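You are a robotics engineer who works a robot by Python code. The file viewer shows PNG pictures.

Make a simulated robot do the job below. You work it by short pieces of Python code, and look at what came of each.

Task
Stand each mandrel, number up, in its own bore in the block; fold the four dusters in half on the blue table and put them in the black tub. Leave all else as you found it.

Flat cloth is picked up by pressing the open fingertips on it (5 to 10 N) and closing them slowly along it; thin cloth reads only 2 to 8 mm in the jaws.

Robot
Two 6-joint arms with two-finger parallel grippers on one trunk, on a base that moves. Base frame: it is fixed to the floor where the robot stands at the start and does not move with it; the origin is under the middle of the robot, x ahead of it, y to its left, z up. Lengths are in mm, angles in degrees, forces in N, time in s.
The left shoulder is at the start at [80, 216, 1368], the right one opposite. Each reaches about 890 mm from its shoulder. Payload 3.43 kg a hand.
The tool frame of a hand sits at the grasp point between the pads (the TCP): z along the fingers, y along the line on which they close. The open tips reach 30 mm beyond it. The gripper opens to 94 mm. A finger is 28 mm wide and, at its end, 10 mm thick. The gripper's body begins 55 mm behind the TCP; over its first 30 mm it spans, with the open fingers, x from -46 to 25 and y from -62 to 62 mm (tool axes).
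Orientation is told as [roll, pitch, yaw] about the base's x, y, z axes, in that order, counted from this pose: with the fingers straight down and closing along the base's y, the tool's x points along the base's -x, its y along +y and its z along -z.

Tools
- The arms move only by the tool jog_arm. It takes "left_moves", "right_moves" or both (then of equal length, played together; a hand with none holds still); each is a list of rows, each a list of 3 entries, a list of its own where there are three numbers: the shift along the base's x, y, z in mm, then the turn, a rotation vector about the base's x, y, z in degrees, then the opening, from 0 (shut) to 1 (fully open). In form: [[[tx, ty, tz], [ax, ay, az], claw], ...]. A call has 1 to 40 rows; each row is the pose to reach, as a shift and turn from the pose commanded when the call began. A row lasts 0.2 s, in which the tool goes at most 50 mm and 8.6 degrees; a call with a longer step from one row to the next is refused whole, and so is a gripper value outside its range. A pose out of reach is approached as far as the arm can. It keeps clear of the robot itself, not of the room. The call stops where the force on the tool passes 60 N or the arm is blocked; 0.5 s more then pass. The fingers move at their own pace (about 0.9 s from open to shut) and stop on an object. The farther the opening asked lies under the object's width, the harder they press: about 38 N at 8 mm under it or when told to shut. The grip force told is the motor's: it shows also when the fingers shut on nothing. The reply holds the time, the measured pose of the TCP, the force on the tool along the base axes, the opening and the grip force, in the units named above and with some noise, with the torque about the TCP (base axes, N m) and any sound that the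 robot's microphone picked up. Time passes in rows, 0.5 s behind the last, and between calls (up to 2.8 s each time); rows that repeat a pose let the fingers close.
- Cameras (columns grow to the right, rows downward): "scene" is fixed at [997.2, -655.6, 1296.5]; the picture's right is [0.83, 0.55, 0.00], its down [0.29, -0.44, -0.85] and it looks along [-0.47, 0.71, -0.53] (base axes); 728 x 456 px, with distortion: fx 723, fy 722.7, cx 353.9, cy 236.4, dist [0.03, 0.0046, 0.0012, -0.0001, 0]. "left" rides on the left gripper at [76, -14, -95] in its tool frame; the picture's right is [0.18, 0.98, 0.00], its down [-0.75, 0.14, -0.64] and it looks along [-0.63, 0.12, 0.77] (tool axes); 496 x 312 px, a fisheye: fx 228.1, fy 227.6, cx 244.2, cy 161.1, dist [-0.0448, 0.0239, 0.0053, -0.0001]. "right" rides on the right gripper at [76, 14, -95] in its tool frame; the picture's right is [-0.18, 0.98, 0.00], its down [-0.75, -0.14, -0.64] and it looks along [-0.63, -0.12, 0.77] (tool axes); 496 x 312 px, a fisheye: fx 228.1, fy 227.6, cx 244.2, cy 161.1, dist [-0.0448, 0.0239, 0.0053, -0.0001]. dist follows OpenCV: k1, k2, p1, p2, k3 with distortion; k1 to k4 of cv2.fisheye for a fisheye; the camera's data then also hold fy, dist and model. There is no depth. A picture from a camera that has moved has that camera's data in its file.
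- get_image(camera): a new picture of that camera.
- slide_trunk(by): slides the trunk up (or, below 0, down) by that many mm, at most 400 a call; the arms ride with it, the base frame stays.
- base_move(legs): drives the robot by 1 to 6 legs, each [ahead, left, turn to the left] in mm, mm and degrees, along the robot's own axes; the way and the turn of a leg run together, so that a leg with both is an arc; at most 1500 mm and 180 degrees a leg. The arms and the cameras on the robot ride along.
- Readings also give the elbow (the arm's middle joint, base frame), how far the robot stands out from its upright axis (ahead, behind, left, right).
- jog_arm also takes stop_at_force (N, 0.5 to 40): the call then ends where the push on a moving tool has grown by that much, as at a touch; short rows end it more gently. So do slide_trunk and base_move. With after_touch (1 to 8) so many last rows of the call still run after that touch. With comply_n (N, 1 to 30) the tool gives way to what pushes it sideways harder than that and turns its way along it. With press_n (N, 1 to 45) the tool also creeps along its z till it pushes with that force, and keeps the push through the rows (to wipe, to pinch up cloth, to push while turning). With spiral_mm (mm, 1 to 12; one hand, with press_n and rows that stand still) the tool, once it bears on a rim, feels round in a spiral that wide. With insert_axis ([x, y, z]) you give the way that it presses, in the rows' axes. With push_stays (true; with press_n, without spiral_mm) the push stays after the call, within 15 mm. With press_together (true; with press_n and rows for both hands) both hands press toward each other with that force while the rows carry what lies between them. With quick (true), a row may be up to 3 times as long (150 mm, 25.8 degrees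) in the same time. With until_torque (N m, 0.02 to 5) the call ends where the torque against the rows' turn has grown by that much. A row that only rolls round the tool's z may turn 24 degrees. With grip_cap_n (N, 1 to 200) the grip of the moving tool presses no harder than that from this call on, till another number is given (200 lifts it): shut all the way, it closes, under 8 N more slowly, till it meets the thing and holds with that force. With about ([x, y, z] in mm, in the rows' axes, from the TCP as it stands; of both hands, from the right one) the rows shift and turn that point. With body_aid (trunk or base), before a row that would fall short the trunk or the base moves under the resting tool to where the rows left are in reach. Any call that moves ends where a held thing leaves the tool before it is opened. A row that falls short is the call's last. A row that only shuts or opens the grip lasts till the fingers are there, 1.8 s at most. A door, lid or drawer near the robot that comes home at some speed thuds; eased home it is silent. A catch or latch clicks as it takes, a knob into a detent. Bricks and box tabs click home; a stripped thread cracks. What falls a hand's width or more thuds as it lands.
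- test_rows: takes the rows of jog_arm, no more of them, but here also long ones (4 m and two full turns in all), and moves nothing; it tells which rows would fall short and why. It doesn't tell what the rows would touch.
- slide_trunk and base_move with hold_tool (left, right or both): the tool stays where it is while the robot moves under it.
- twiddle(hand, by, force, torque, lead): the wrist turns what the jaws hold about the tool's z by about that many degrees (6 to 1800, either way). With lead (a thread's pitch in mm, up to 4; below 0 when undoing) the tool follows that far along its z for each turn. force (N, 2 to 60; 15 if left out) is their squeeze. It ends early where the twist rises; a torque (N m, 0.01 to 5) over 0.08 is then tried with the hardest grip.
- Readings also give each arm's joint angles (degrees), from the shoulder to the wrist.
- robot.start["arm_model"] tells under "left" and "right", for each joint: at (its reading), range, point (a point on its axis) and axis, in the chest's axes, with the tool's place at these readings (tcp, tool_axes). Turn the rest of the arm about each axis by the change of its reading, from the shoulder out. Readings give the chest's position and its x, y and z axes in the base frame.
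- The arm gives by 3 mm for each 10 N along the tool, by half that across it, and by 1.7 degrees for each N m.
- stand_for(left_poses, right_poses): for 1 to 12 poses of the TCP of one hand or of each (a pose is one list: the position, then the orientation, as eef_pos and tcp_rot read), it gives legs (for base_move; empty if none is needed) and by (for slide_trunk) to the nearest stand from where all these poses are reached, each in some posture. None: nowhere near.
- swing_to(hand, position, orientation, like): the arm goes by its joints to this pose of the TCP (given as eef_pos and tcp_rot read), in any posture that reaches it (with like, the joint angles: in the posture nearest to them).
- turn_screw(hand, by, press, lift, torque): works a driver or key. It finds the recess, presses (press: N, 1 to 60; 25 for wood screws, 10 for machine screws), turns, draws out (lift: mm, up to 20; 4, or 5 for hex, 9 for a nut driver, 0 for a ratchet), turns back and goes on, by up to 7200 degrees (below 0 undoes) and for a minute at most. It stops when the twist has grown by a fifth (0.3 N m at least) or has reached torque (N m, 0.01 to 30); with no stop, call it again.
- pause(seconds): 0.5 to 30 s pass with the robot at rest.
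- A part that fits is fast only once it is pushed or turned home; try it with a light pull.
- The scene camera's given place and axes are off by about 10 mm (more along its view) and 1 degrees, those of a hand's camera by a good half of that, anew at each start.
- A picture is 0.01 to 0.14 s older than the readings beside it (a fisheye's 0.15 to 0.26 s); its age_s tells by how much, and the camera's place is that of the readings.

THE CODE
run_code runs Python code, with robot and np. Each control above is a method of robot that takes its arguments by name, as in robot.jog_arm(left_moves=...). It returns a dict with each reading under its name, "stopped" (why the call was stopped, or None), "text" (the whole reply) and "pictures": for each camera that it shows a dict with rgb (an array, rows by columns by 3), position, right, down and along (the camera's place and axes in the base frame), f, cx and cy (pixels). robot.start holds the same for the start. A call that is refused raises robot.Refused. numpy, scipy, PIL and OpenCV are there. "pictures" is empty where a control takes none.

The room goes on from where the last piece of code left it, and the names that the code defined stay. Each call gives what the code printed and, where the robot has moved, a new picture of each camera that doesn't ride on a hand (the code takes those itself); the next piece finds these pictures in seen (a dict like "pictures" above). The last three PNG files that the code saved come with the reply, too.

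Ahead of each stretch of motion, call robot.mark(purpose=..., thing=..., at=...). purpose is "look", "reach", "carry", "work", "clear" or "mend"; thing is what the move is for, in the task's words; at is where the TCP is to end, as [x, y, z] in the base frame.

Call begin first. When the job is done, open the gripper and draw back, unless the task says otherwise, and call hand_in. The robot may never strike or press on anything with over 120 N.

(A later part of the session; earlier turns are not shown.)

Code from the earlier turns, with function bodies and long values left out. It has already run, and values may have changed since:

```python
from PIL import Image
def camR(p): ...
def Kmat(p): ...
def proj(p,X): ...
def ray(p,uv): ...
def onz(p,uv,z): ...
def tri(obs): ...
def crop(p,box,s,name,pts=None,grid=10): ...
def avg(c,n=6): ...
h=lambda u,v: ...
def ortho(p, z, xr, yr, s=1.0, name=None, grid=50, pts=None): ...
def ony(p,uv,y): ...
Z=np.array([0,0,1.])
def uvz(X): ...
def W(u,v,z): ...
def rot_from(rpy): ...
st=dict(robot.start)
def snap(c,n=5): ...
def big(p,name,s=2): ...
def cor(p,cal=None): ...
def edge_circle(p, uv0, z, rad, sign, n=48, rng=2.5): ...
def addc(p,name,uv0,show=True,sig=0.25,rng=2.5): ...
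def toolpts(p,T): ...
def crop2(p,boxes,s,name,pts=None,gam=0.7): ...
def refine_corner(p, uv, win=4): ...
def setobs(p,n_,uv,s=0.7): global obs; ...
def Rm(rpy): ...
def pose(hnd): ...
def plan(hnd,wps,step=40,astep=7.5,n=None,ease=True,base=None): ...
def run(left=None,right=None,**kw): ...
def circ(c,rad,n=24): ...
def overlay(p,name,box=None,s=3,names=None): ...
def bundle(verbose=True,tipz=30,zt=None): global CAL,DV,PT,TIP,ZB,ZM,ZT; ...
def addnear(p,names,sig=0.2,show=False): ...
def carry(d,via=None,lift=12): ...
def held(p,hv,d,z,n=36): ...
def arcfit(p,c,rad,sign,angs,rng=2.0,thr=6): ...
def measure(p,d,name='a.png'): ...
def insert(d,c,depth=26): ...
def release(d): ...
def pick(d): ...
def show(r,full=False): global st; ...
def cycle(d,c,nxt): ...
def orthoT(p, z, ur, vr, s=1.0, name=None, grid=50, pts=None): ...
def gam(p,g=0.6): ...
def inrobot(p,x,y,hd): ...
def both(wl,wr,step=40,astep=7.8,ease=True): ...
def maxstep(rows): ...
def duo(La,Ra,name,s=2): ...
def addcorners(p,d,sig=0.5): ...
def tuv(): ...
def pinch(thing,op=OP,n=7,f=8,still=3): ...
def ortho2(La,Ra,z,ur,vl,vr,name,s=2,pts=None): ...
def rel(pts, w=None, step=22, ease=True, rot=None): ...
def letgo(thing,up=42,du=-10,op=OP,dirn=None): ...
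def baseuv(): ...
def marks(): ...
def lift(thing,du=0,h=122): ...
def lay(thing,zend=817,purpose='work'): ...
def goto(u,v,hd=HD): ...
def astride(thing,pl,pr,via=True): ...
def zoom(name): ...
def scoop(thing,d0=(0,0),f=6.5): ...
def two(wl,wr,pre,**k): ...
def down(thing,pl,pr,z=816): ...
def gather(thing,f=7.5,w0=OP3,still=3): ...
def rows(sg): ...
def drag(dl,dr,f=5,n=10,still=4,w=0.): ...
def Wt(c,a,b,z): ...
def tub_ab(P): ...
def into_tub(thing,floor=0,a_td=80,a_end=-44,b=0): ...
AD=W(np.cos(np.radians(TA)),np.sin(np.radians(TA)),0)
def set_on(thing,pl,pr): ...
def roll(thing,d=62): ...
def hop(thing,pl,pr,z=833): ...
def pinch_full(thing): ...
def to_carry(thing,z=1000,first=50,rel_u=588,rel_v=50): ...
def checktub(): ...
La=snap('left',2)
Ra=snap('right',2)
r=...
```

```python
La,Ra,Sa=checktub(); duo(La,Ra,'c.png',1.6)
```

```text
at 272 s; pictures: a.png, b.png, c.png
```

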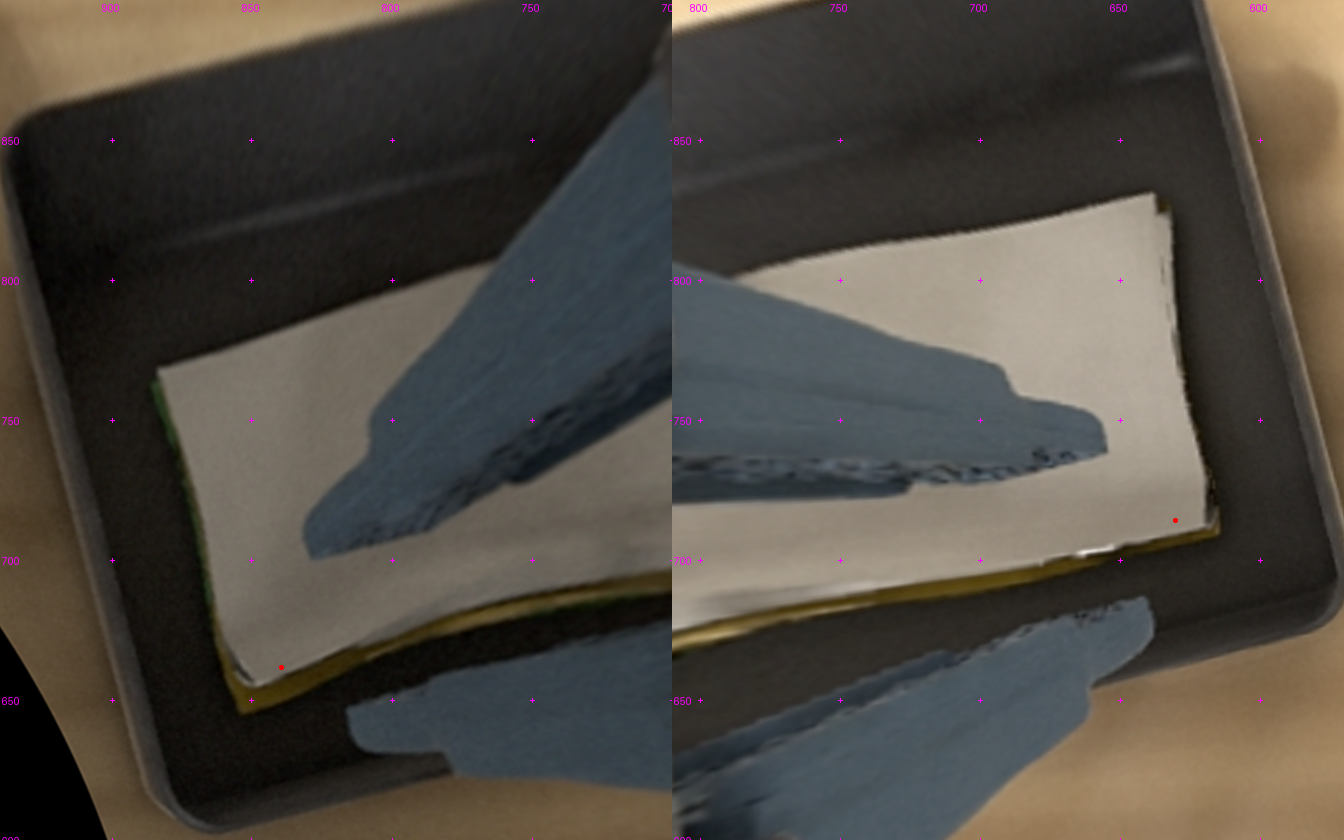

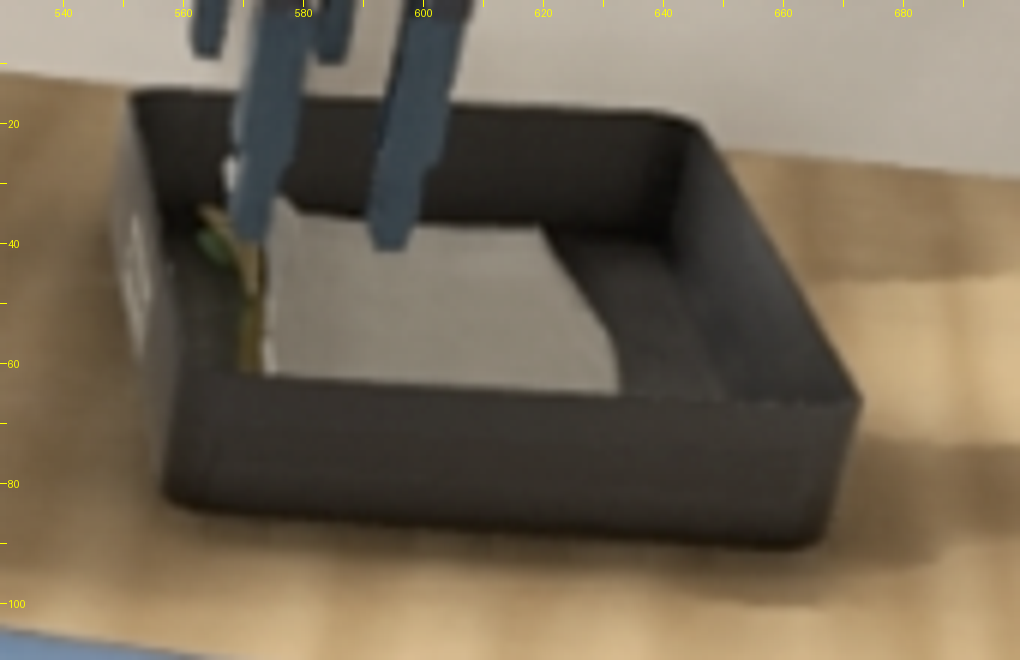

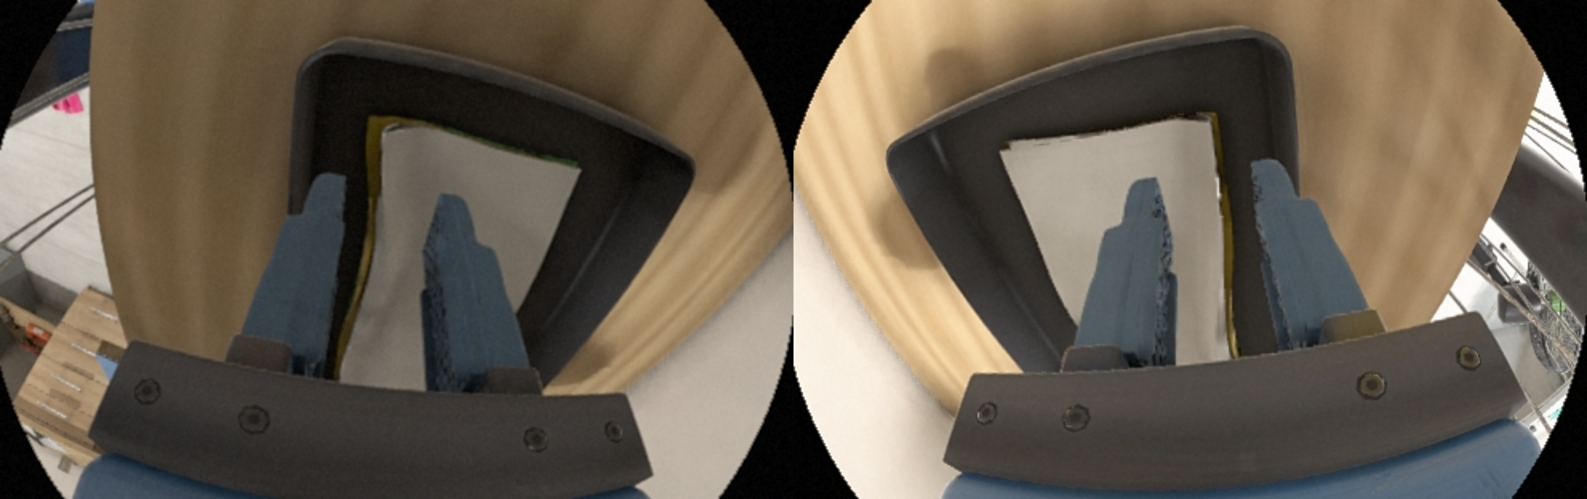

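```python
crop(La,(210,55,290,160),9,'a.png'); crop(Ra,(230,55,310,160),9,'c.png'); crop(gam(Sa,.7),(550,15,600,70),16,'b.png',grid=5)
for nm,s_,l_ in (('white',(567.5,25.5),(240.5,80.5)),('yellow',(563,33.5),(231,73))):
    X,e=tri([(cor(Sa),s_),(cor(La),l_)]); print(nm,uvz(X),tub_ab(uvz(X)),e)
X,e=tri([(cor(Sa),(619.5,37.5)),(cor(La),(362.5,105.5))]); print('free corner',uvz(X),tub_ab(uvz(X)),e)
```

```text
white [[651.4 857.2 813.6]] [[-66.4 126.6]] [1.6, 1.6]
yellow [[644.5 854.2 795.4]] [[-73.8 125.3]] [1.2, 1.2]
free corner [[764.3 883.7 794.6]] [[ 49.6 124.3]] [1.8, 1.8]
at 272 s; pictures: a.png, c.png, b.png
```

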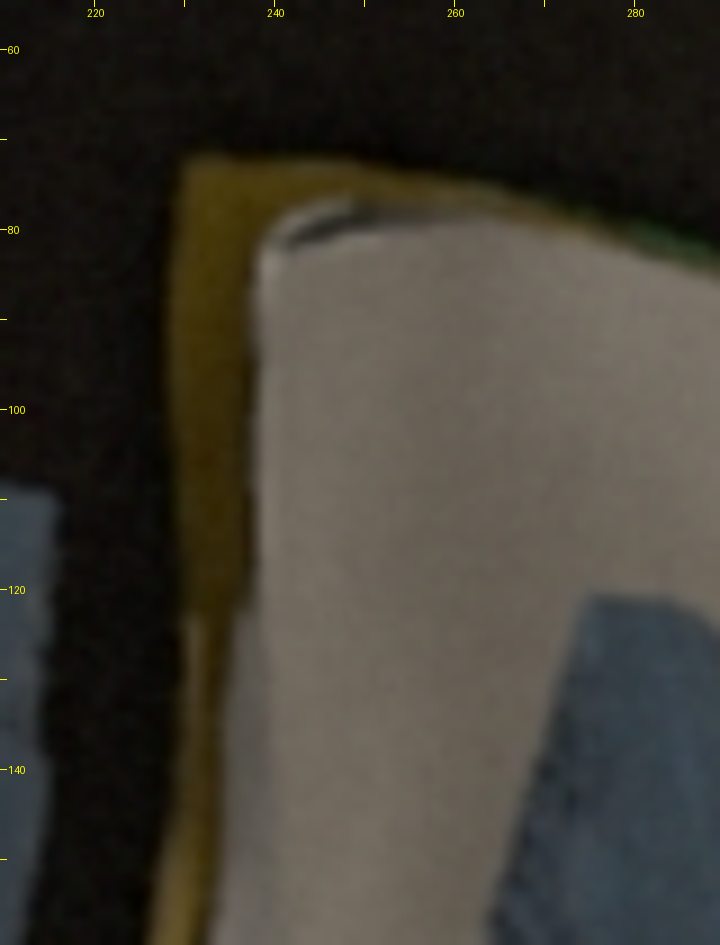

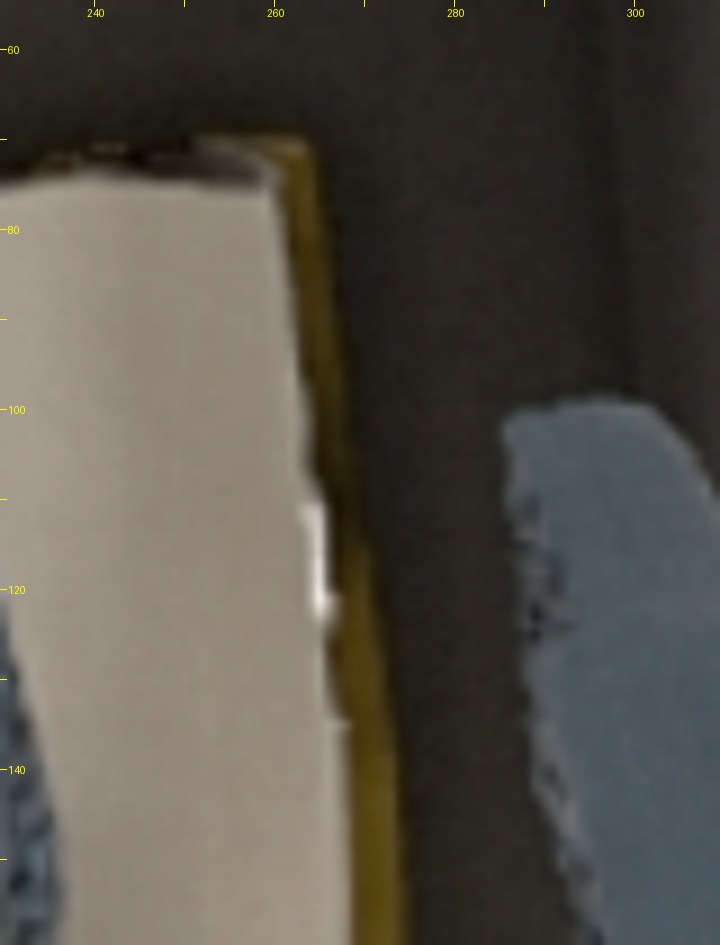

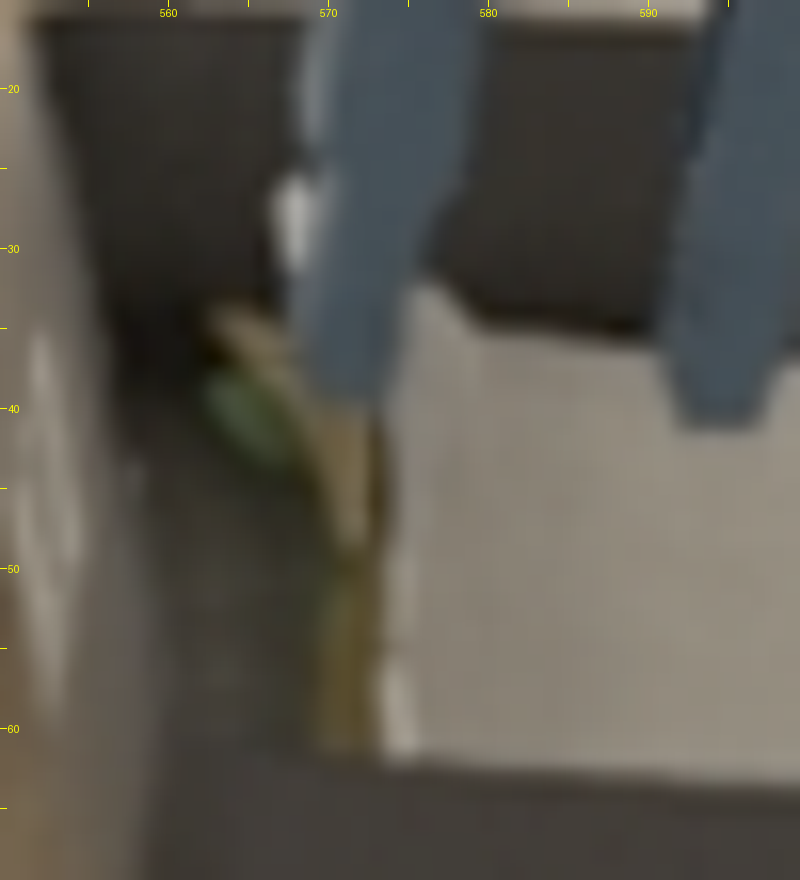

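```python
robot.mark(purpose='reach',thing='orange duster',at=W(532,-96,813).tolist())
r=goto(210,8)
```

```text
left [623.5 231.5 886.2] [  0.3  -0.4 -67.6] F [-1.1 -1.2  0.4] w 32.4 g 0.0 q [-14.3, 3.5, 0.0, 90.1, 0.1, -93.2, -62.8]
right [706.6  32.2 887.1] [  0.3   0.5 112.8] F [ 0. -1. -1.] w 32.4 g 0.1 q [-17.1, 13.3, 0.0, 77.7, -0.4, -91.3, -86.3]
  t 276.4 stopped None chest [201.2, 38.7, 1467.8]
{'stops so far': 1}
base [201.7   1.3   9.5] hands [[655.2 114.  886.2]
 [700.6 -97.1 887.1]]
at 276 s; pictures: scene
```

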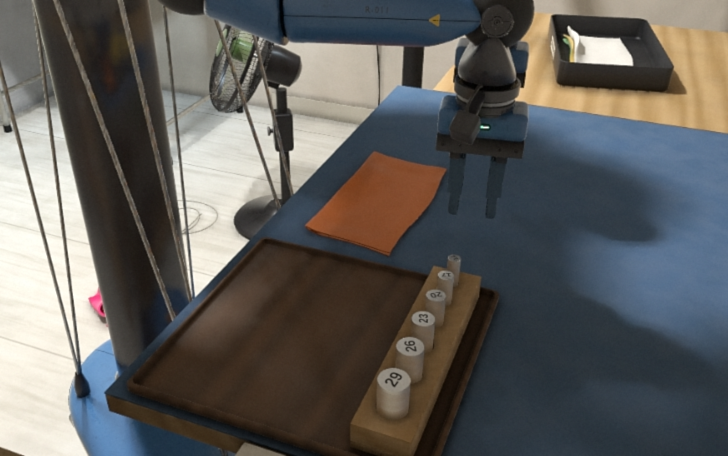

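```python
assert not st['stopped']
set_on('orange duster',(529,118),(532,-96))
La=snap('left',2);Ra=snap('right',2)
ortho2(La,Ra,ZT+3,(460,690),(20,170),(-140,10),'b.png',3,list(tuv()))
r=roll('orange duster',64)
La=snap('left',3);Ra=snap('right',3)
ortho2(La,Ra,ZT+3,(470,700),(20,170),(-140,10),'a.png',4,list(tuv()))
```

```text
left [497.9 211.6 815.9] [  0.2   0.2 -79.4] F [-0.1  0.3  0.4] w 35.2 g 0.2 q [-21.0, -13.8, 0.0, 94.8, -0.3, -80.9, -67.7]
right [540.2   2.1 814.9] [  0.   -0.3 100.4] F [ 1.8 -1.  -0.5] w 35.6 g 0.0 q [-26.7, -10.6, 0.0, 91.8, 0.2, -81.1, -64.3]
  t 279.1 stopped None chest [201.4, 36.5, 1467.8]
{'stops so far': 1}
[[528.1 117.3 815.9]
 [531.5 -96.4 814.9]]
left [559.6 223.7 812.2] [ -0.3   0.3 -79.5] F [-3.2 -0.7  5.7] w 35.6 g 1.6 q [-16.5, -4.0, 0.0, 84.9, -0.1, -81.3, -72.4]
right [602.4  13.7 812.6] [  0.2  -0.2 100.5] F [-1.3 -2.   6.4] w 35.6 g 0.9 q [-22.0, -1.0, 0.0, 81.8, 0.3, -80.9, -69.1]
  t 281.8 stopped None chest [200.2, 36.2, 1467.8]
{'stops so far': 1}
[[591.  118.  812.2]
 [594.8 -96.3 812.6]]
at 282 s; pictures: scene, b.png, a.png
```

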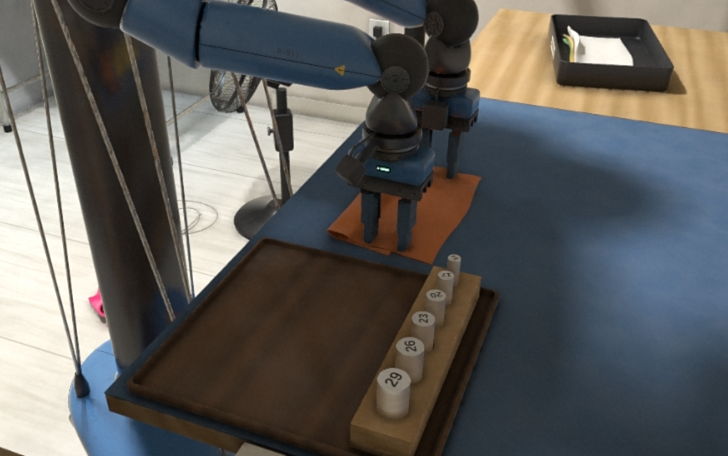

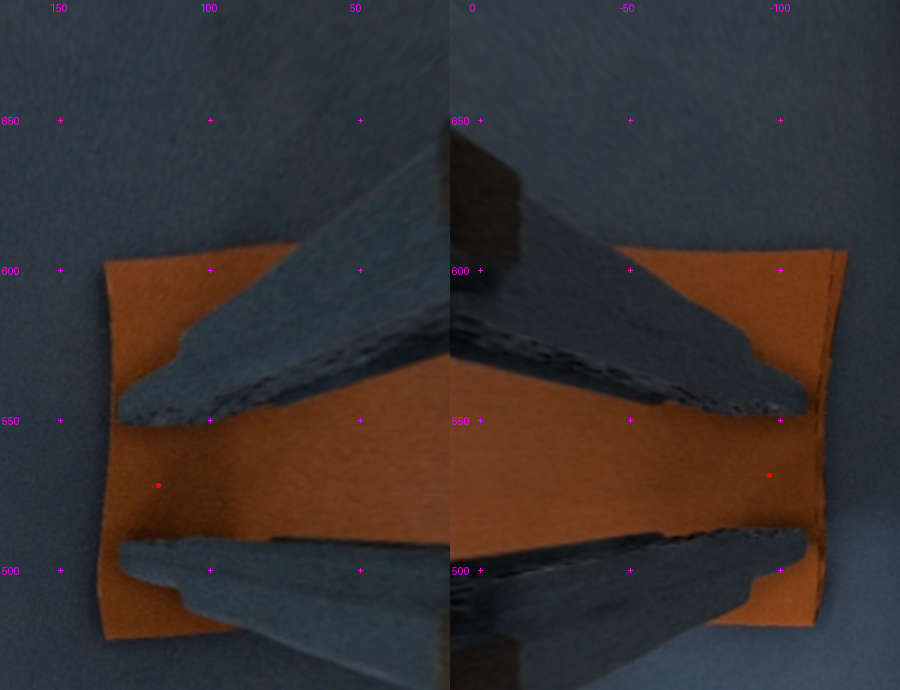

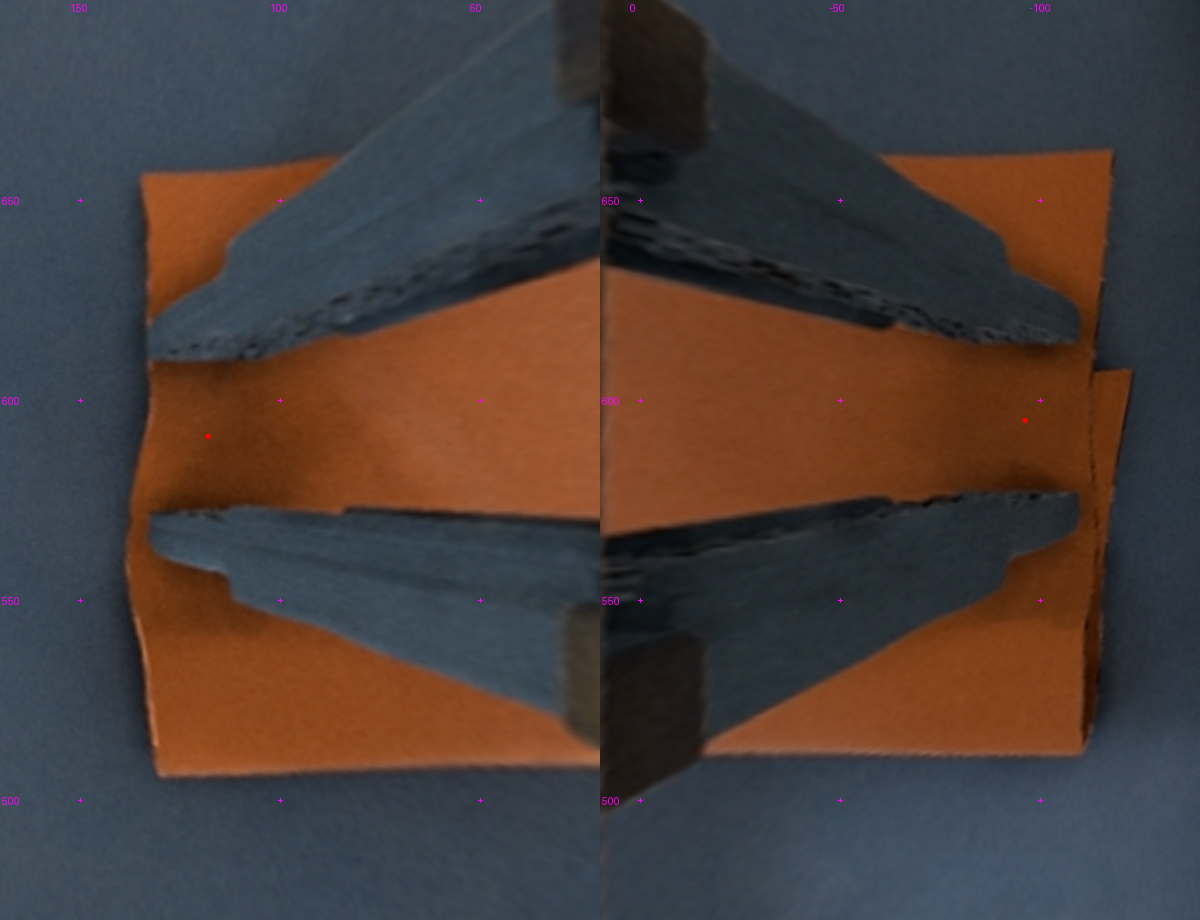

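```python
import inspect
print(tuv()); print(baseuv())
```

```text
[[591.  118.  812.2]
 [594.8 -96.3 812.6]]
[201.7   0.9   9.5]
at 282 s; pictures: none, as the robot has not moved
```

```python
hop('orange duster',(532.5,118),(538,-96))
r=pinch_full('orange duster')
print(r['left_gripper_width'],r['right_gripper_width'],r['stopped']); print(tuv())
La,Ra=zoom('c.png')
```

```text
left [503.4 213.1 815.3] [  0.3  -0.2 -79.5] F [-1.  -1.  -1.1] w 35.2 g 0.2 q [-20.2, -13.1, 0.0, 94.1, 0.1, -80.7, -68.8]
right [547.6   4.2 816.1] [ -0.3   0.2 100.4] F [-0.6 -3.1  1.2] w 35.6 g 0.0 q [-26.6, -9.5, 0.0, 91.1, -0.3, -81.4, -64.3]
  t 284.2 stopped None chest [201.5, 36.5, 1467.8]
{'stops so far': 1}
[[533.8 117.8 815.3]
 [539.2 -95.7 816.1]]
left [501.8 212.6 812.4] [  0.5  -0.4 -79.5] F [-3.6 -1.7  8. ] w 2.4 g 38.2 q [-20.0, -13.0, 0.0, 93.4, 0.3, -79.8, -69.0]
right [545.3   4.  812.6] [  0.    0.4 100.4] F [-2.1 -2.1  5.8] w 2.4 g 37.4 q [-26.7, -9.2, 0.0, 90.0, -0.3, -81.1, -64.2]
  t 288.7 stopped None chest [198.5, 35.9, 1467.8]
{'left_mean force': [-2.61, -0.01, 7.39], 'right_mean force': [-1.03, -1.81, 6.67], 'stops so far': 1}
[[532.1 117.6 812.4]
 [536.9 -95.4 812.6]]
2.4 2.4 None
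[[532.1 117.6 812.4]
 [536.9 -95.4 812.6]]
at 289 s; pictures: scene, c.png
```

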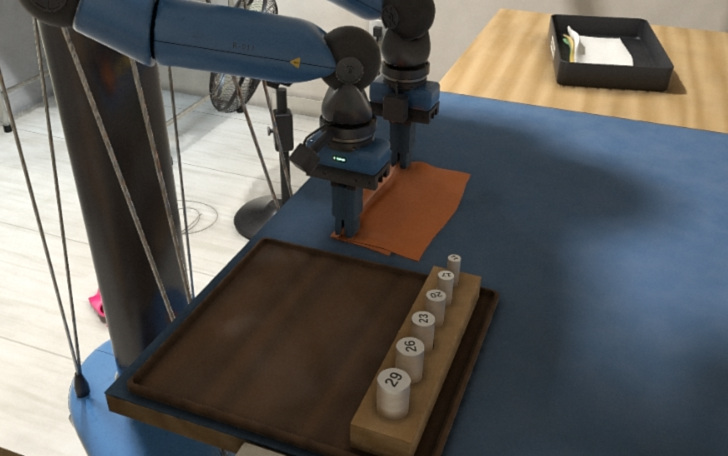

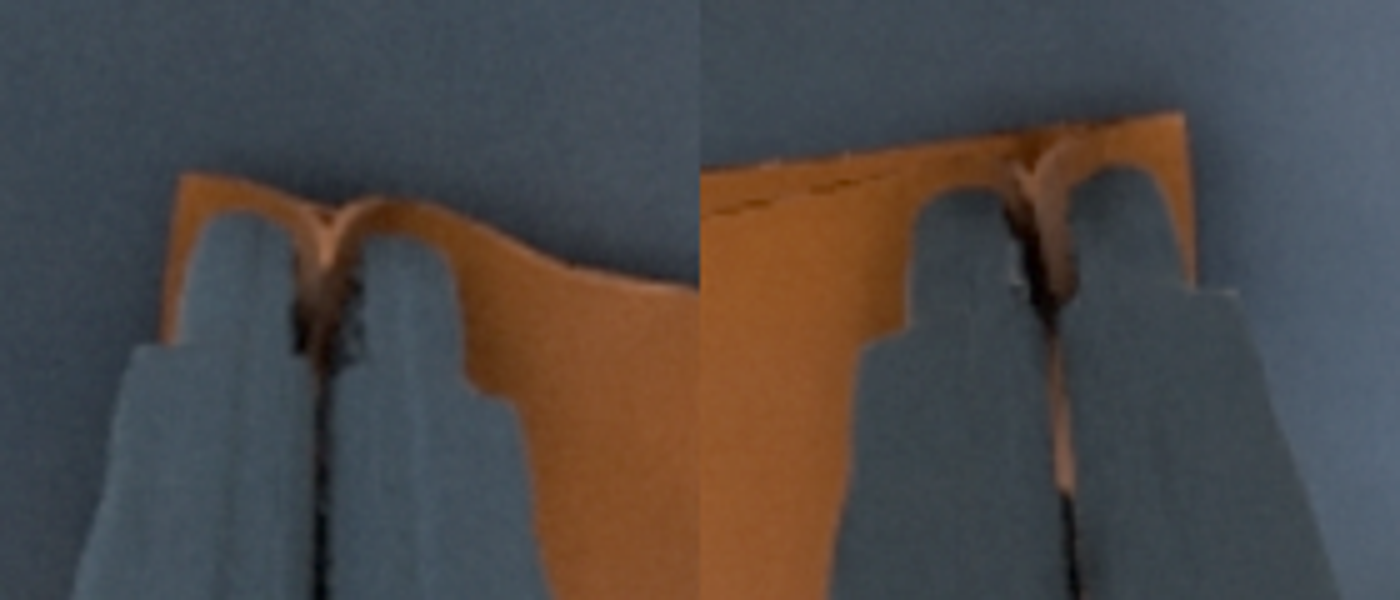

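```python
r=to_carry('orange duster',z=1003,rel_u=580,rel_v=52)
print(r['left_gripper_width'],r['right_gripper_width'],r['stopped'])
La=snap('left',4);Ra=snap('right',4)
Image.fromarray(np.hstack([gam(La,.8),gam(Ra,.8)])).resize((1488,468),Image.BICUBIC).save('c.png')
```

```text
left [719.2 282.6 999.6] [  0.1   0.4 -66.2] F [-0.6 -0.7 -1. ] w 2.4 g 38.0 q [-7.2, 20.4, 0.0, 87.8, -0.4, -108.2, -68.6]
right [807.   86.9 999.6] [ -0.3  -0.5 113.8] F [-0.1 -0.5 -0.9] w 2.4 g 38.1 q [-17.4, 33.4, 0.0, 66.7, 0.5, -99.8, -86.9]
  t 293.2 stopped None chest [202.2, 36.7, 1467.8]
{'stops so far': 1}
[[758.7 146.8 999.6]
 [809.3 -61.6 999.6]]
2.4 2.4 None
at 295 s; pictures: scene, c.png
```

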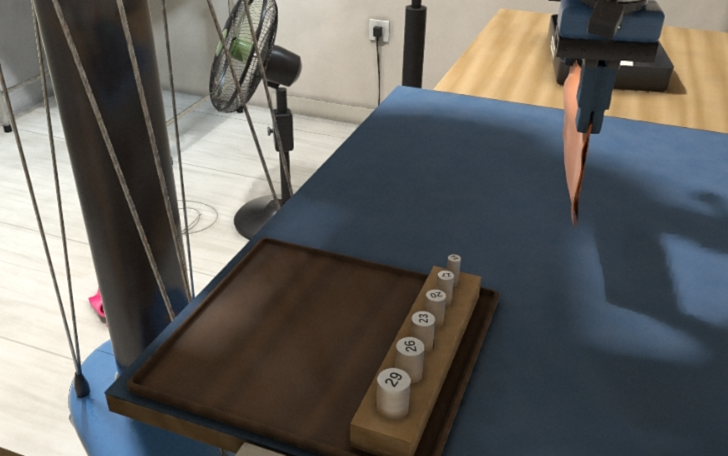

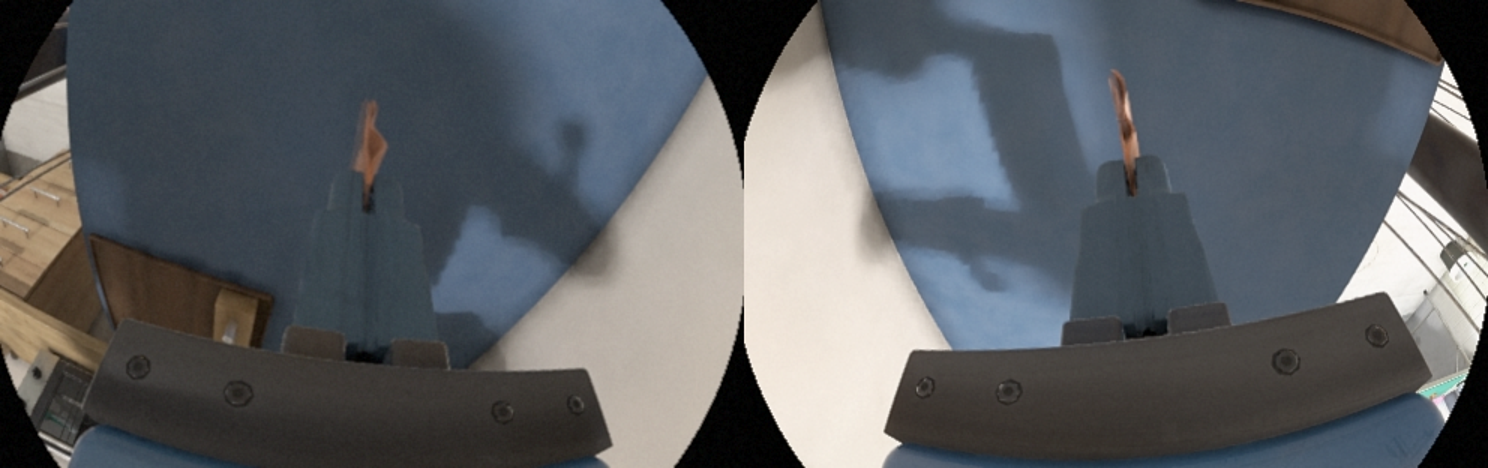

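```python
robot.mark(purpose='carry',thing='orange duster',at=W(825,660,1000).tolist())
r=goto(218,706)
print(tub_ab(tuv()))
Sa=snap('scene',4); crop(gam(Sa,.8),(480,0,728,140),5,'b.png')
La=snap('left',4);Ra=snap('right',4)
Image.fromarray(np.hstack([gam(La,.8),gam(Ra,.8)])).resize((1488,468),Image.BICUBIC).save('c.png')
```

```text
left [607.6 981.  999.9] [ -0.2   0.1 -65.7] F [-0.3 -1.2 -1.1] w 2.4 g 38.2 q [-7.0, 20.6, 0.0, 87.5, 0.1, -108.3, -68.8]
right [696.6 786.  999.7] [ -0.3  -0.6 114.3] F [-0.6 -2.   0.3] w 2.4 g 38.3 q [-17.4, 33.3, 0.0, 66.8, 0.5, -99.8, -86.8]
  t 299.4 stopped None chest [92.6, 729.1, 1467.8]
{'stops so far': 1}
base [225.2 702.1   9.7] hands [[776.2 853.8 999.9]
 [828.2 645.9 999.7]]
[[  53.7   92.4]
 [  52.7 -121.9]]
at 300 s; pictures: scene, b.png, c.png
```

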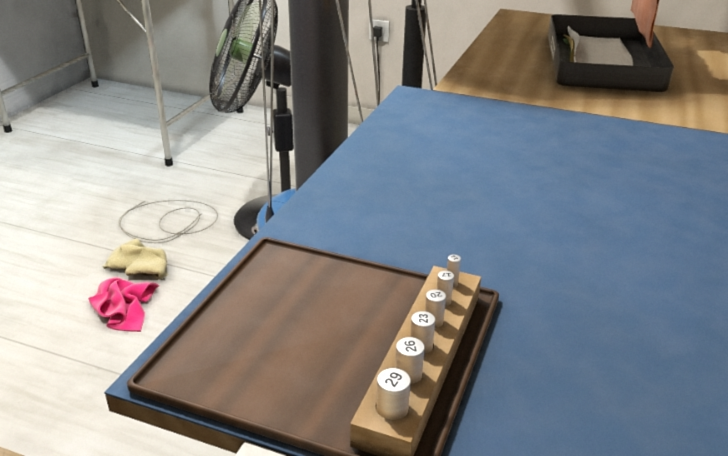

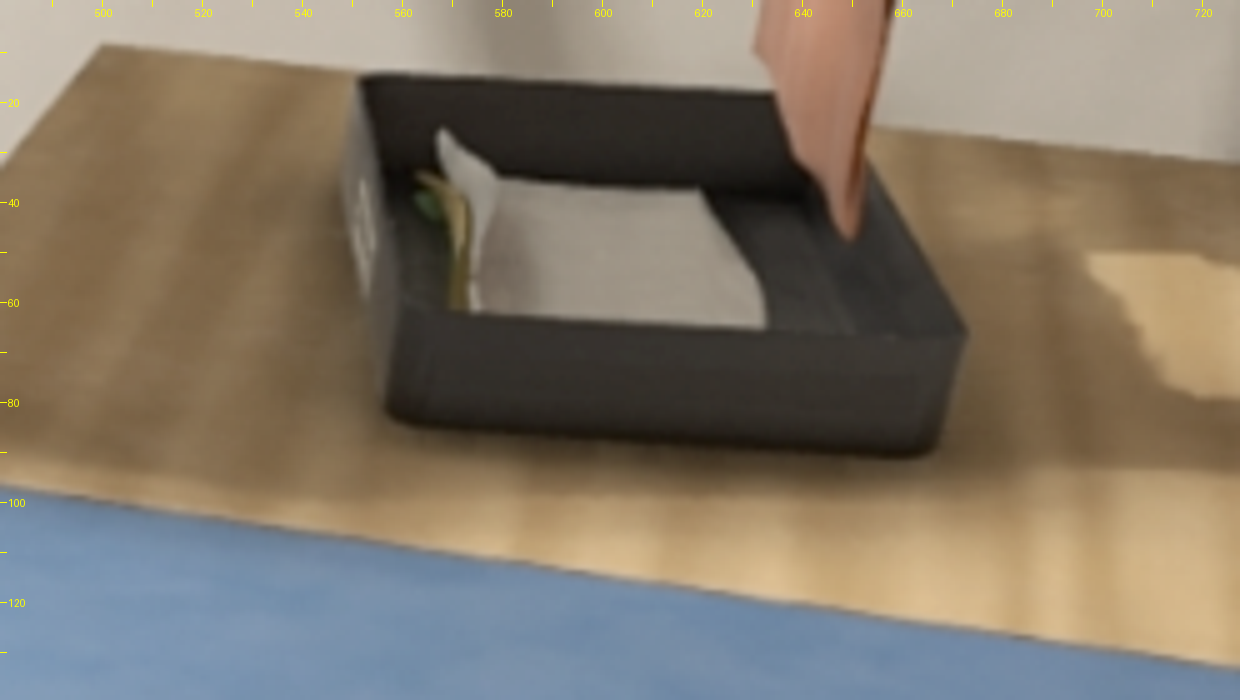

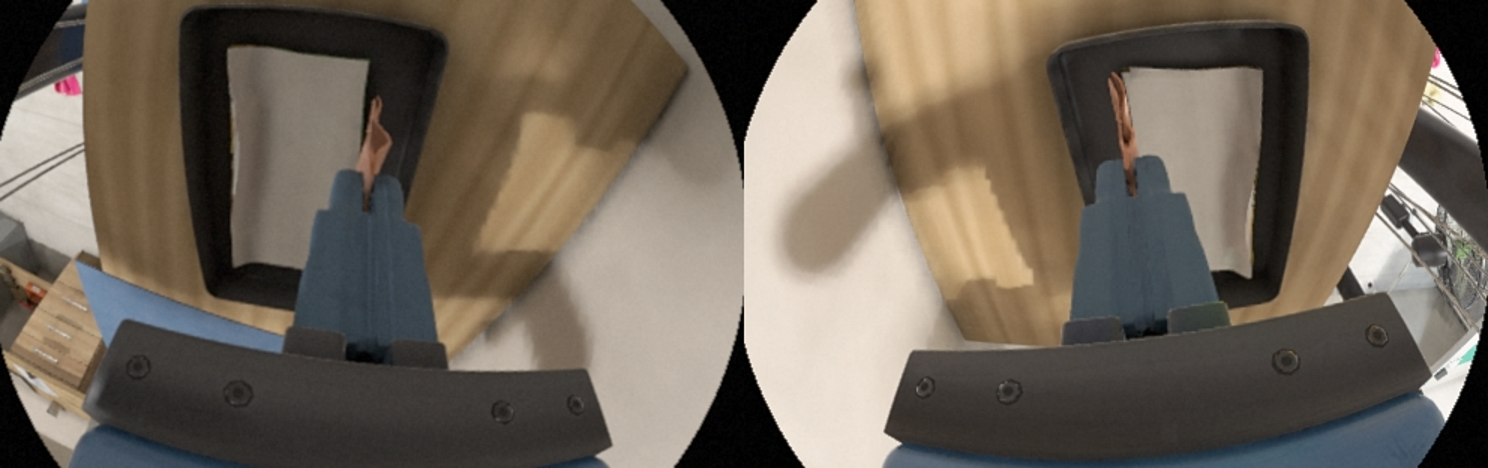

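```python
r=into_tub('orange duster',floor=14,a_td=63,a_end=-60)
print(r['left_gripper_width'],r['right_gripper_width'],r['stopped'])
Sa=snap('scene',4); crop(gam(Sa,.8),(530,0,700,110),6,'b.png')
La=snap('left',4);Ra=snap('right',4)
Image.fromarray(np.hstack([gam(La,.8),gam(Ra,.8)])).resize((1488,468),Image.BICUBIC).save('c.png')
```

```text
left [ 609.5 1000.   950.6] [ -0.3   0.  -65.3] F [ 0.  -0.6  0. ] w 2.4 g 37.8 q [-5.0, 20.2, 0.0, 79.2, 0.0, -99.7, -70.4]
right [699.3 804.3 950.7] [ -0.4   0.  114.7] F [-0.3 -0.6 -0.9] w 2.4 g 38.0 q [-18.9, 35.8, 0.0, 53.7, 0.0, -89.1, -85.8]
  t 301.7 stopped None chest [92.2, 731.7, 1467.8]
{'stops so far': 1}
left [498.  946.2 835.5] [  0.3   0.1 -65.4] F [-0.1 -1.2  0.5] w 2.4 g 38.3 q [-12.0, 2.3, 0.0, 82.3, -0.2, -84.4, -63.4]
right [588.7 752.2 835.3] [  0.2   0.  115.1] F [-0.7 -0.6 -0.4] w 2.4 g 37.7 q [-19.9, 15.5, 0.0, 65.1, 0.0, -80.9, -85.1]
  t 305.5 stopped None chest [91.9, 731.4, 1467.8]
{'stops so far': 1}
[[662.1 839.6 835.5]
 [715.9 632.3 835.3]] [[ -60.4  106.8]
 [ -59.4 -107.3]]
2.4 2.4 None
at 306 s; pictures: scene, b.png, c.png
```

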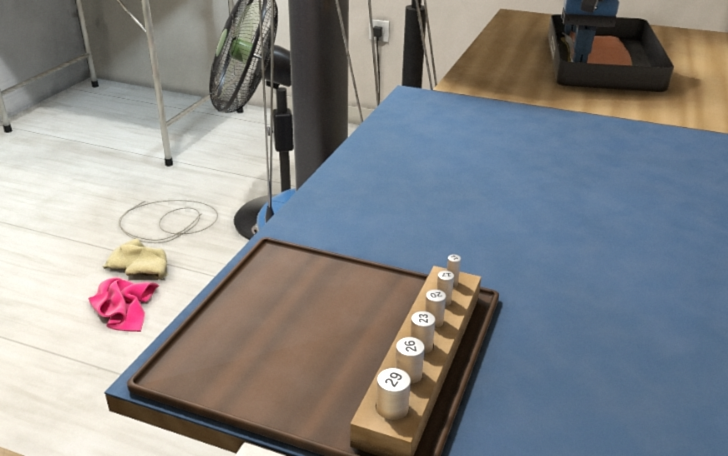

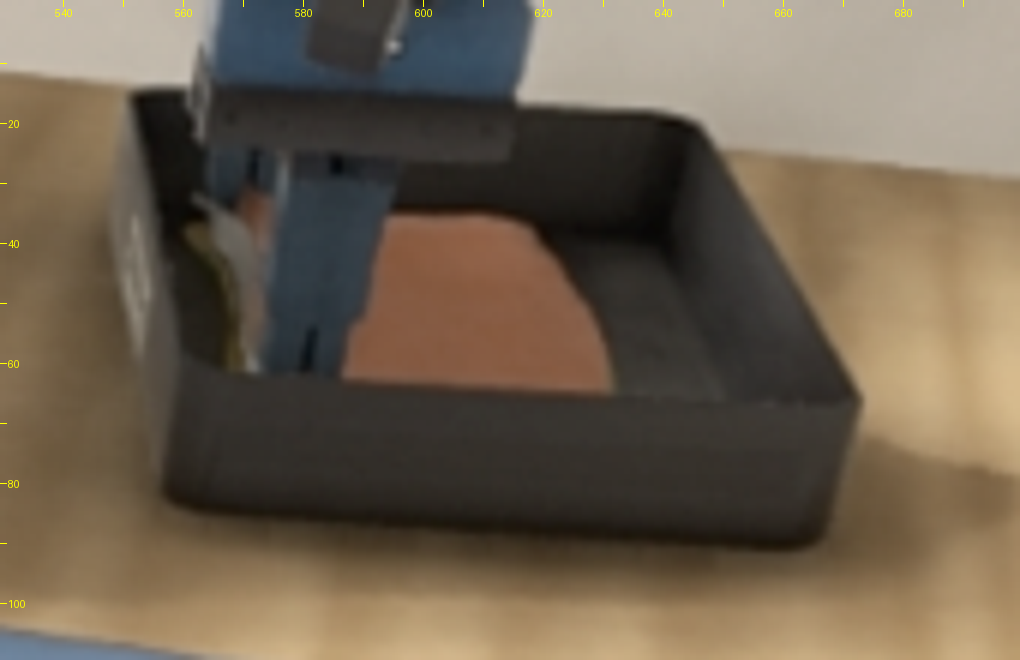

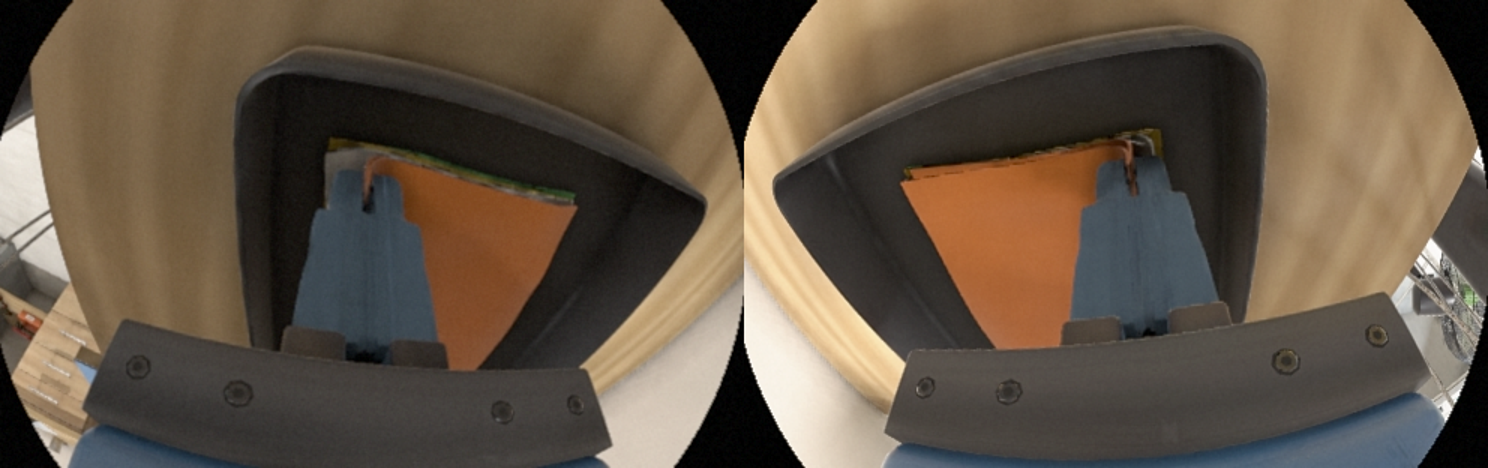

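```python
robot.mark(purpose='clear',thing='orange duster',at=(pose('right')[0]-3*AD+125*Z).tolist())
op=30
seq=((0,0,op*.5),(.5,1,op),(1,3,op),(1,12,op),(1,34,op),(1,62,45),(1,90,70),(1,113,94),(1,125,94))
rows=[[(-3*a*AD+b*Z).tolist(),[0,0,0],w/94] for a,b,w in seq]
print(robot.test_rows(left_moves=rows,right_moves=rows)['text'])
r=run(rows,rows); print(tuv())
La,Ra,Sa=checktub()
Image.fromarray(np.hstack([La['rgb'],Ra['rgb']])).resize((1488,468),Image.BICUBIC).save('c.png')
```

```text
every row is in reach
left [495.5 944.8 960.1] [  0.1  -0.1 -65.3] F [ 0.5 -1.3  0.2] w 94.0 g 0.0 q [-12.0, 1.7, 0.0, 105.5, 0.1, -107.1, -63.2]
right [585.7 750.7 960.3] [  0.4   0.1 115. ] F [ 0.9 -1.5 -2.1] w 93.6 g 0.0 q [-20.0, 13.4, 0.0, 90.7, -0.1, -104.5, -85.1]
  t 308.3 stopped None chest [92.1, 731.5, 1467.8]
{'stops so far': 1}
[[659.4 838.7 960.1]
 [712.7 631.4 960.3]]
at 308 s; pictures: scene, a.png, b.png, c.png
```

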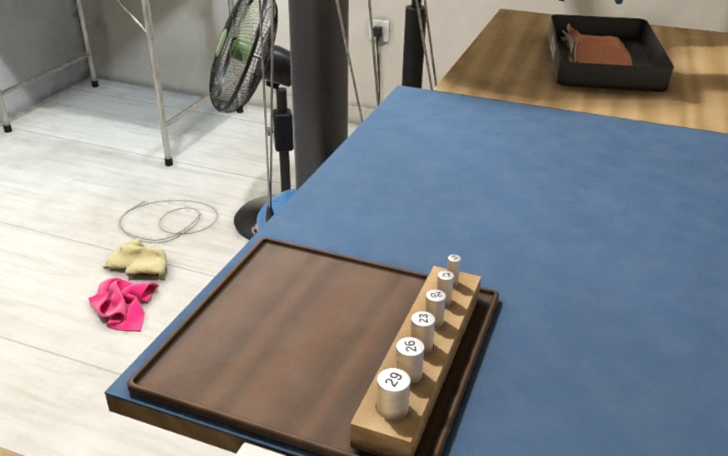

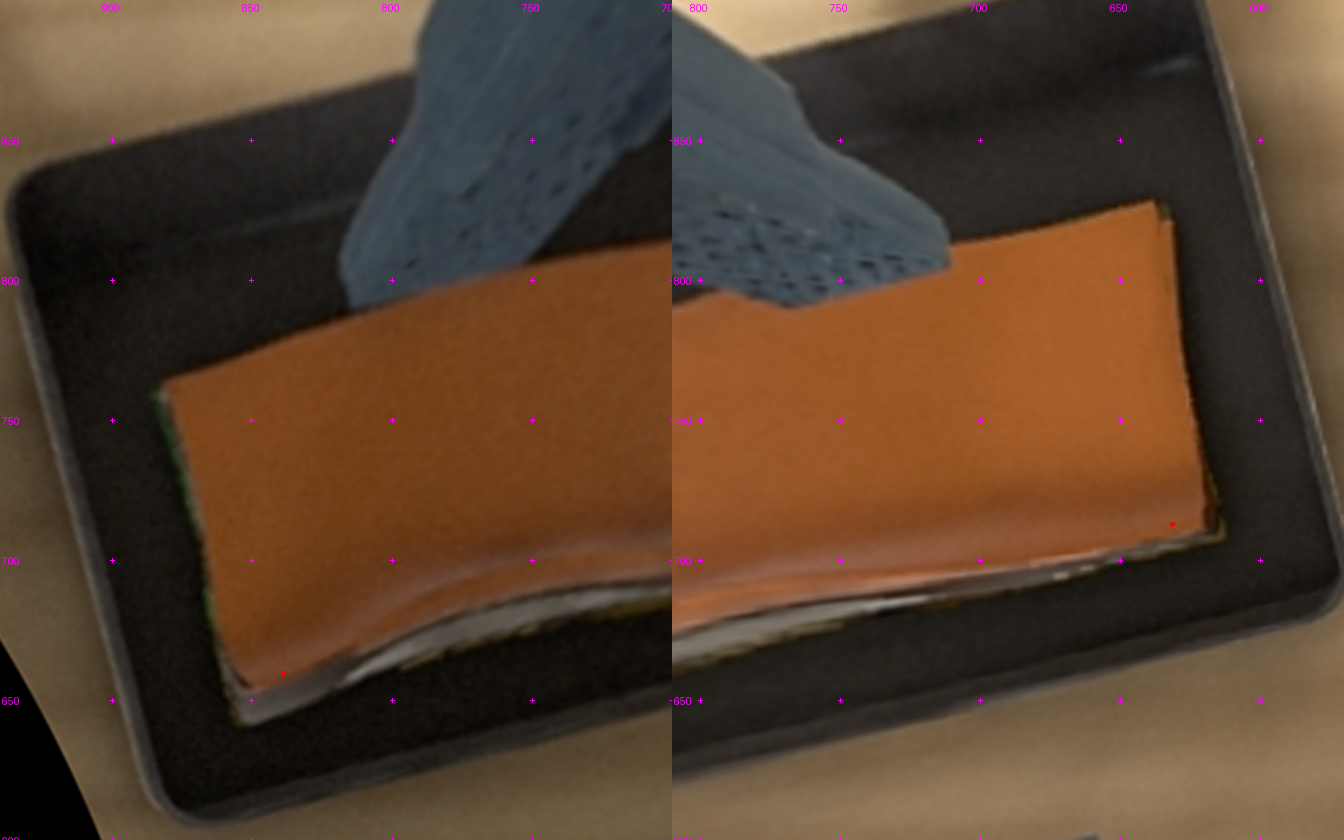

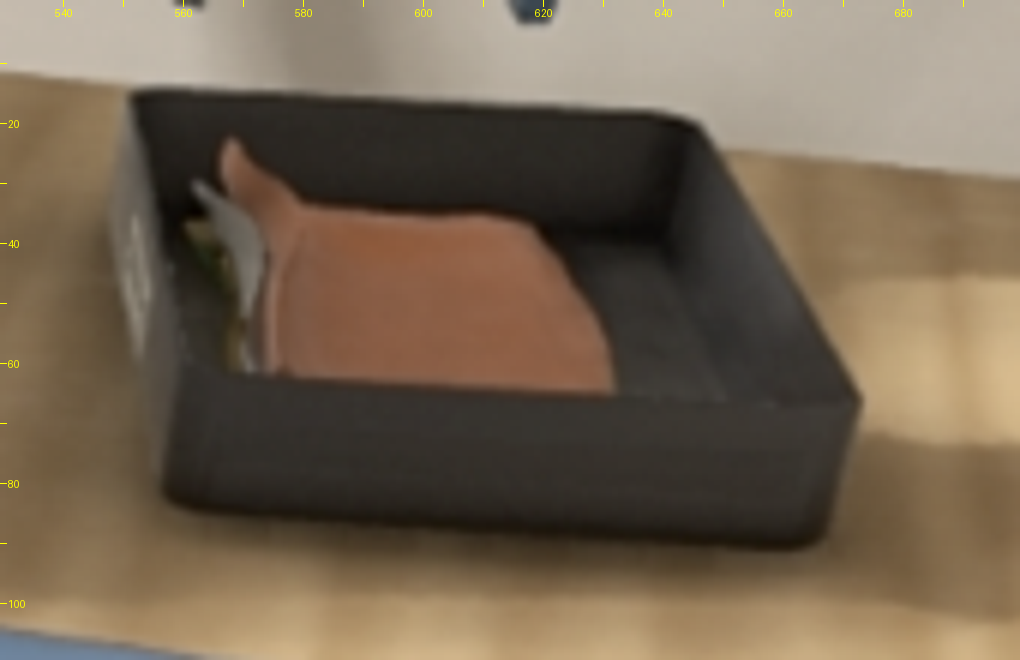

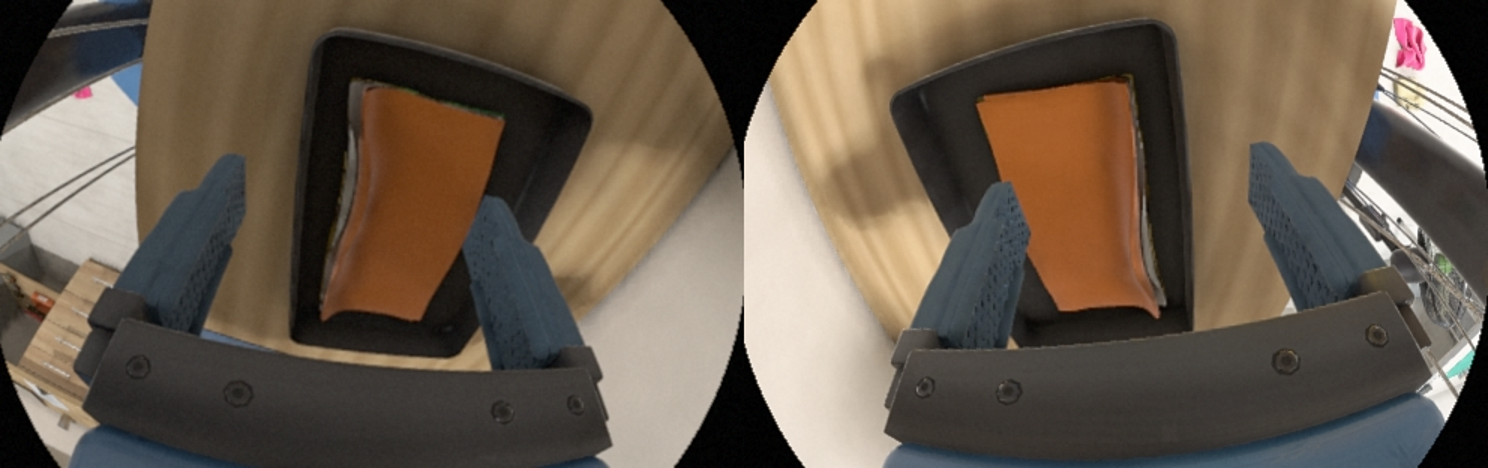

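```python
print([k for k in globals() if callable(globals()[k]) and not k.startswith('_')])
S0=robot.start['pictures']['scene']['rgb']; S1=snap('scene',5)['rgb']
Image.fromarray(np.vstack([S0,np.asarray(S1).astype(np.uint8)])).resize((1092,1368),Image.BICUBIC).save('a.png')
crop(La['rgb'],(190,30,360,240),5,'b.png'); crop(Ra['rgb'],(130,30,300,240),5,'c.png')
```

```text
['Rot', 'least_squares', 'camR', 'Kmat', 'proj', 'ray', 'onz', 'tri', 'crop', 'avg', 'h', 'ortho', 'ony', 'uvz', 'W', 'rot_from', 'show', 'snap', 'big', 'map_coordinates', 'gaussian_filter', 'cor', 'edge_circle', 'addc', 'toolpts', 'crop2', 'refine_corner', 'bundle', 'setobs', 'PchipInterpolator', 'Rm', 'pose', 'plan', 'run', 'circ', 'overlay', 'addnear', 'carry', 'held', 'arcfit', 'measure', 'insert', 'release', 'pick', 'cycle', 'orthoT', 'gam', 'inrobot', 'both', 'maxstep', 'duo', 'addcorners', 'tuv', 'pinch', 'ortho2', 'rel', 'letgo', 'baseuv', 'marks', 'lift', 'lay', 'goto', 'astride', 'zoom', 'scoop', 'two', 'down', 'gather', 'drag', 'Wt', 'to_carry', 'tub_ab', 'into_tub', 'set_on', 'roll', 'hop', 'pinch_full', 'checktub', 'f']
at 308 s; pictures: a.png, b.png, c.png
```

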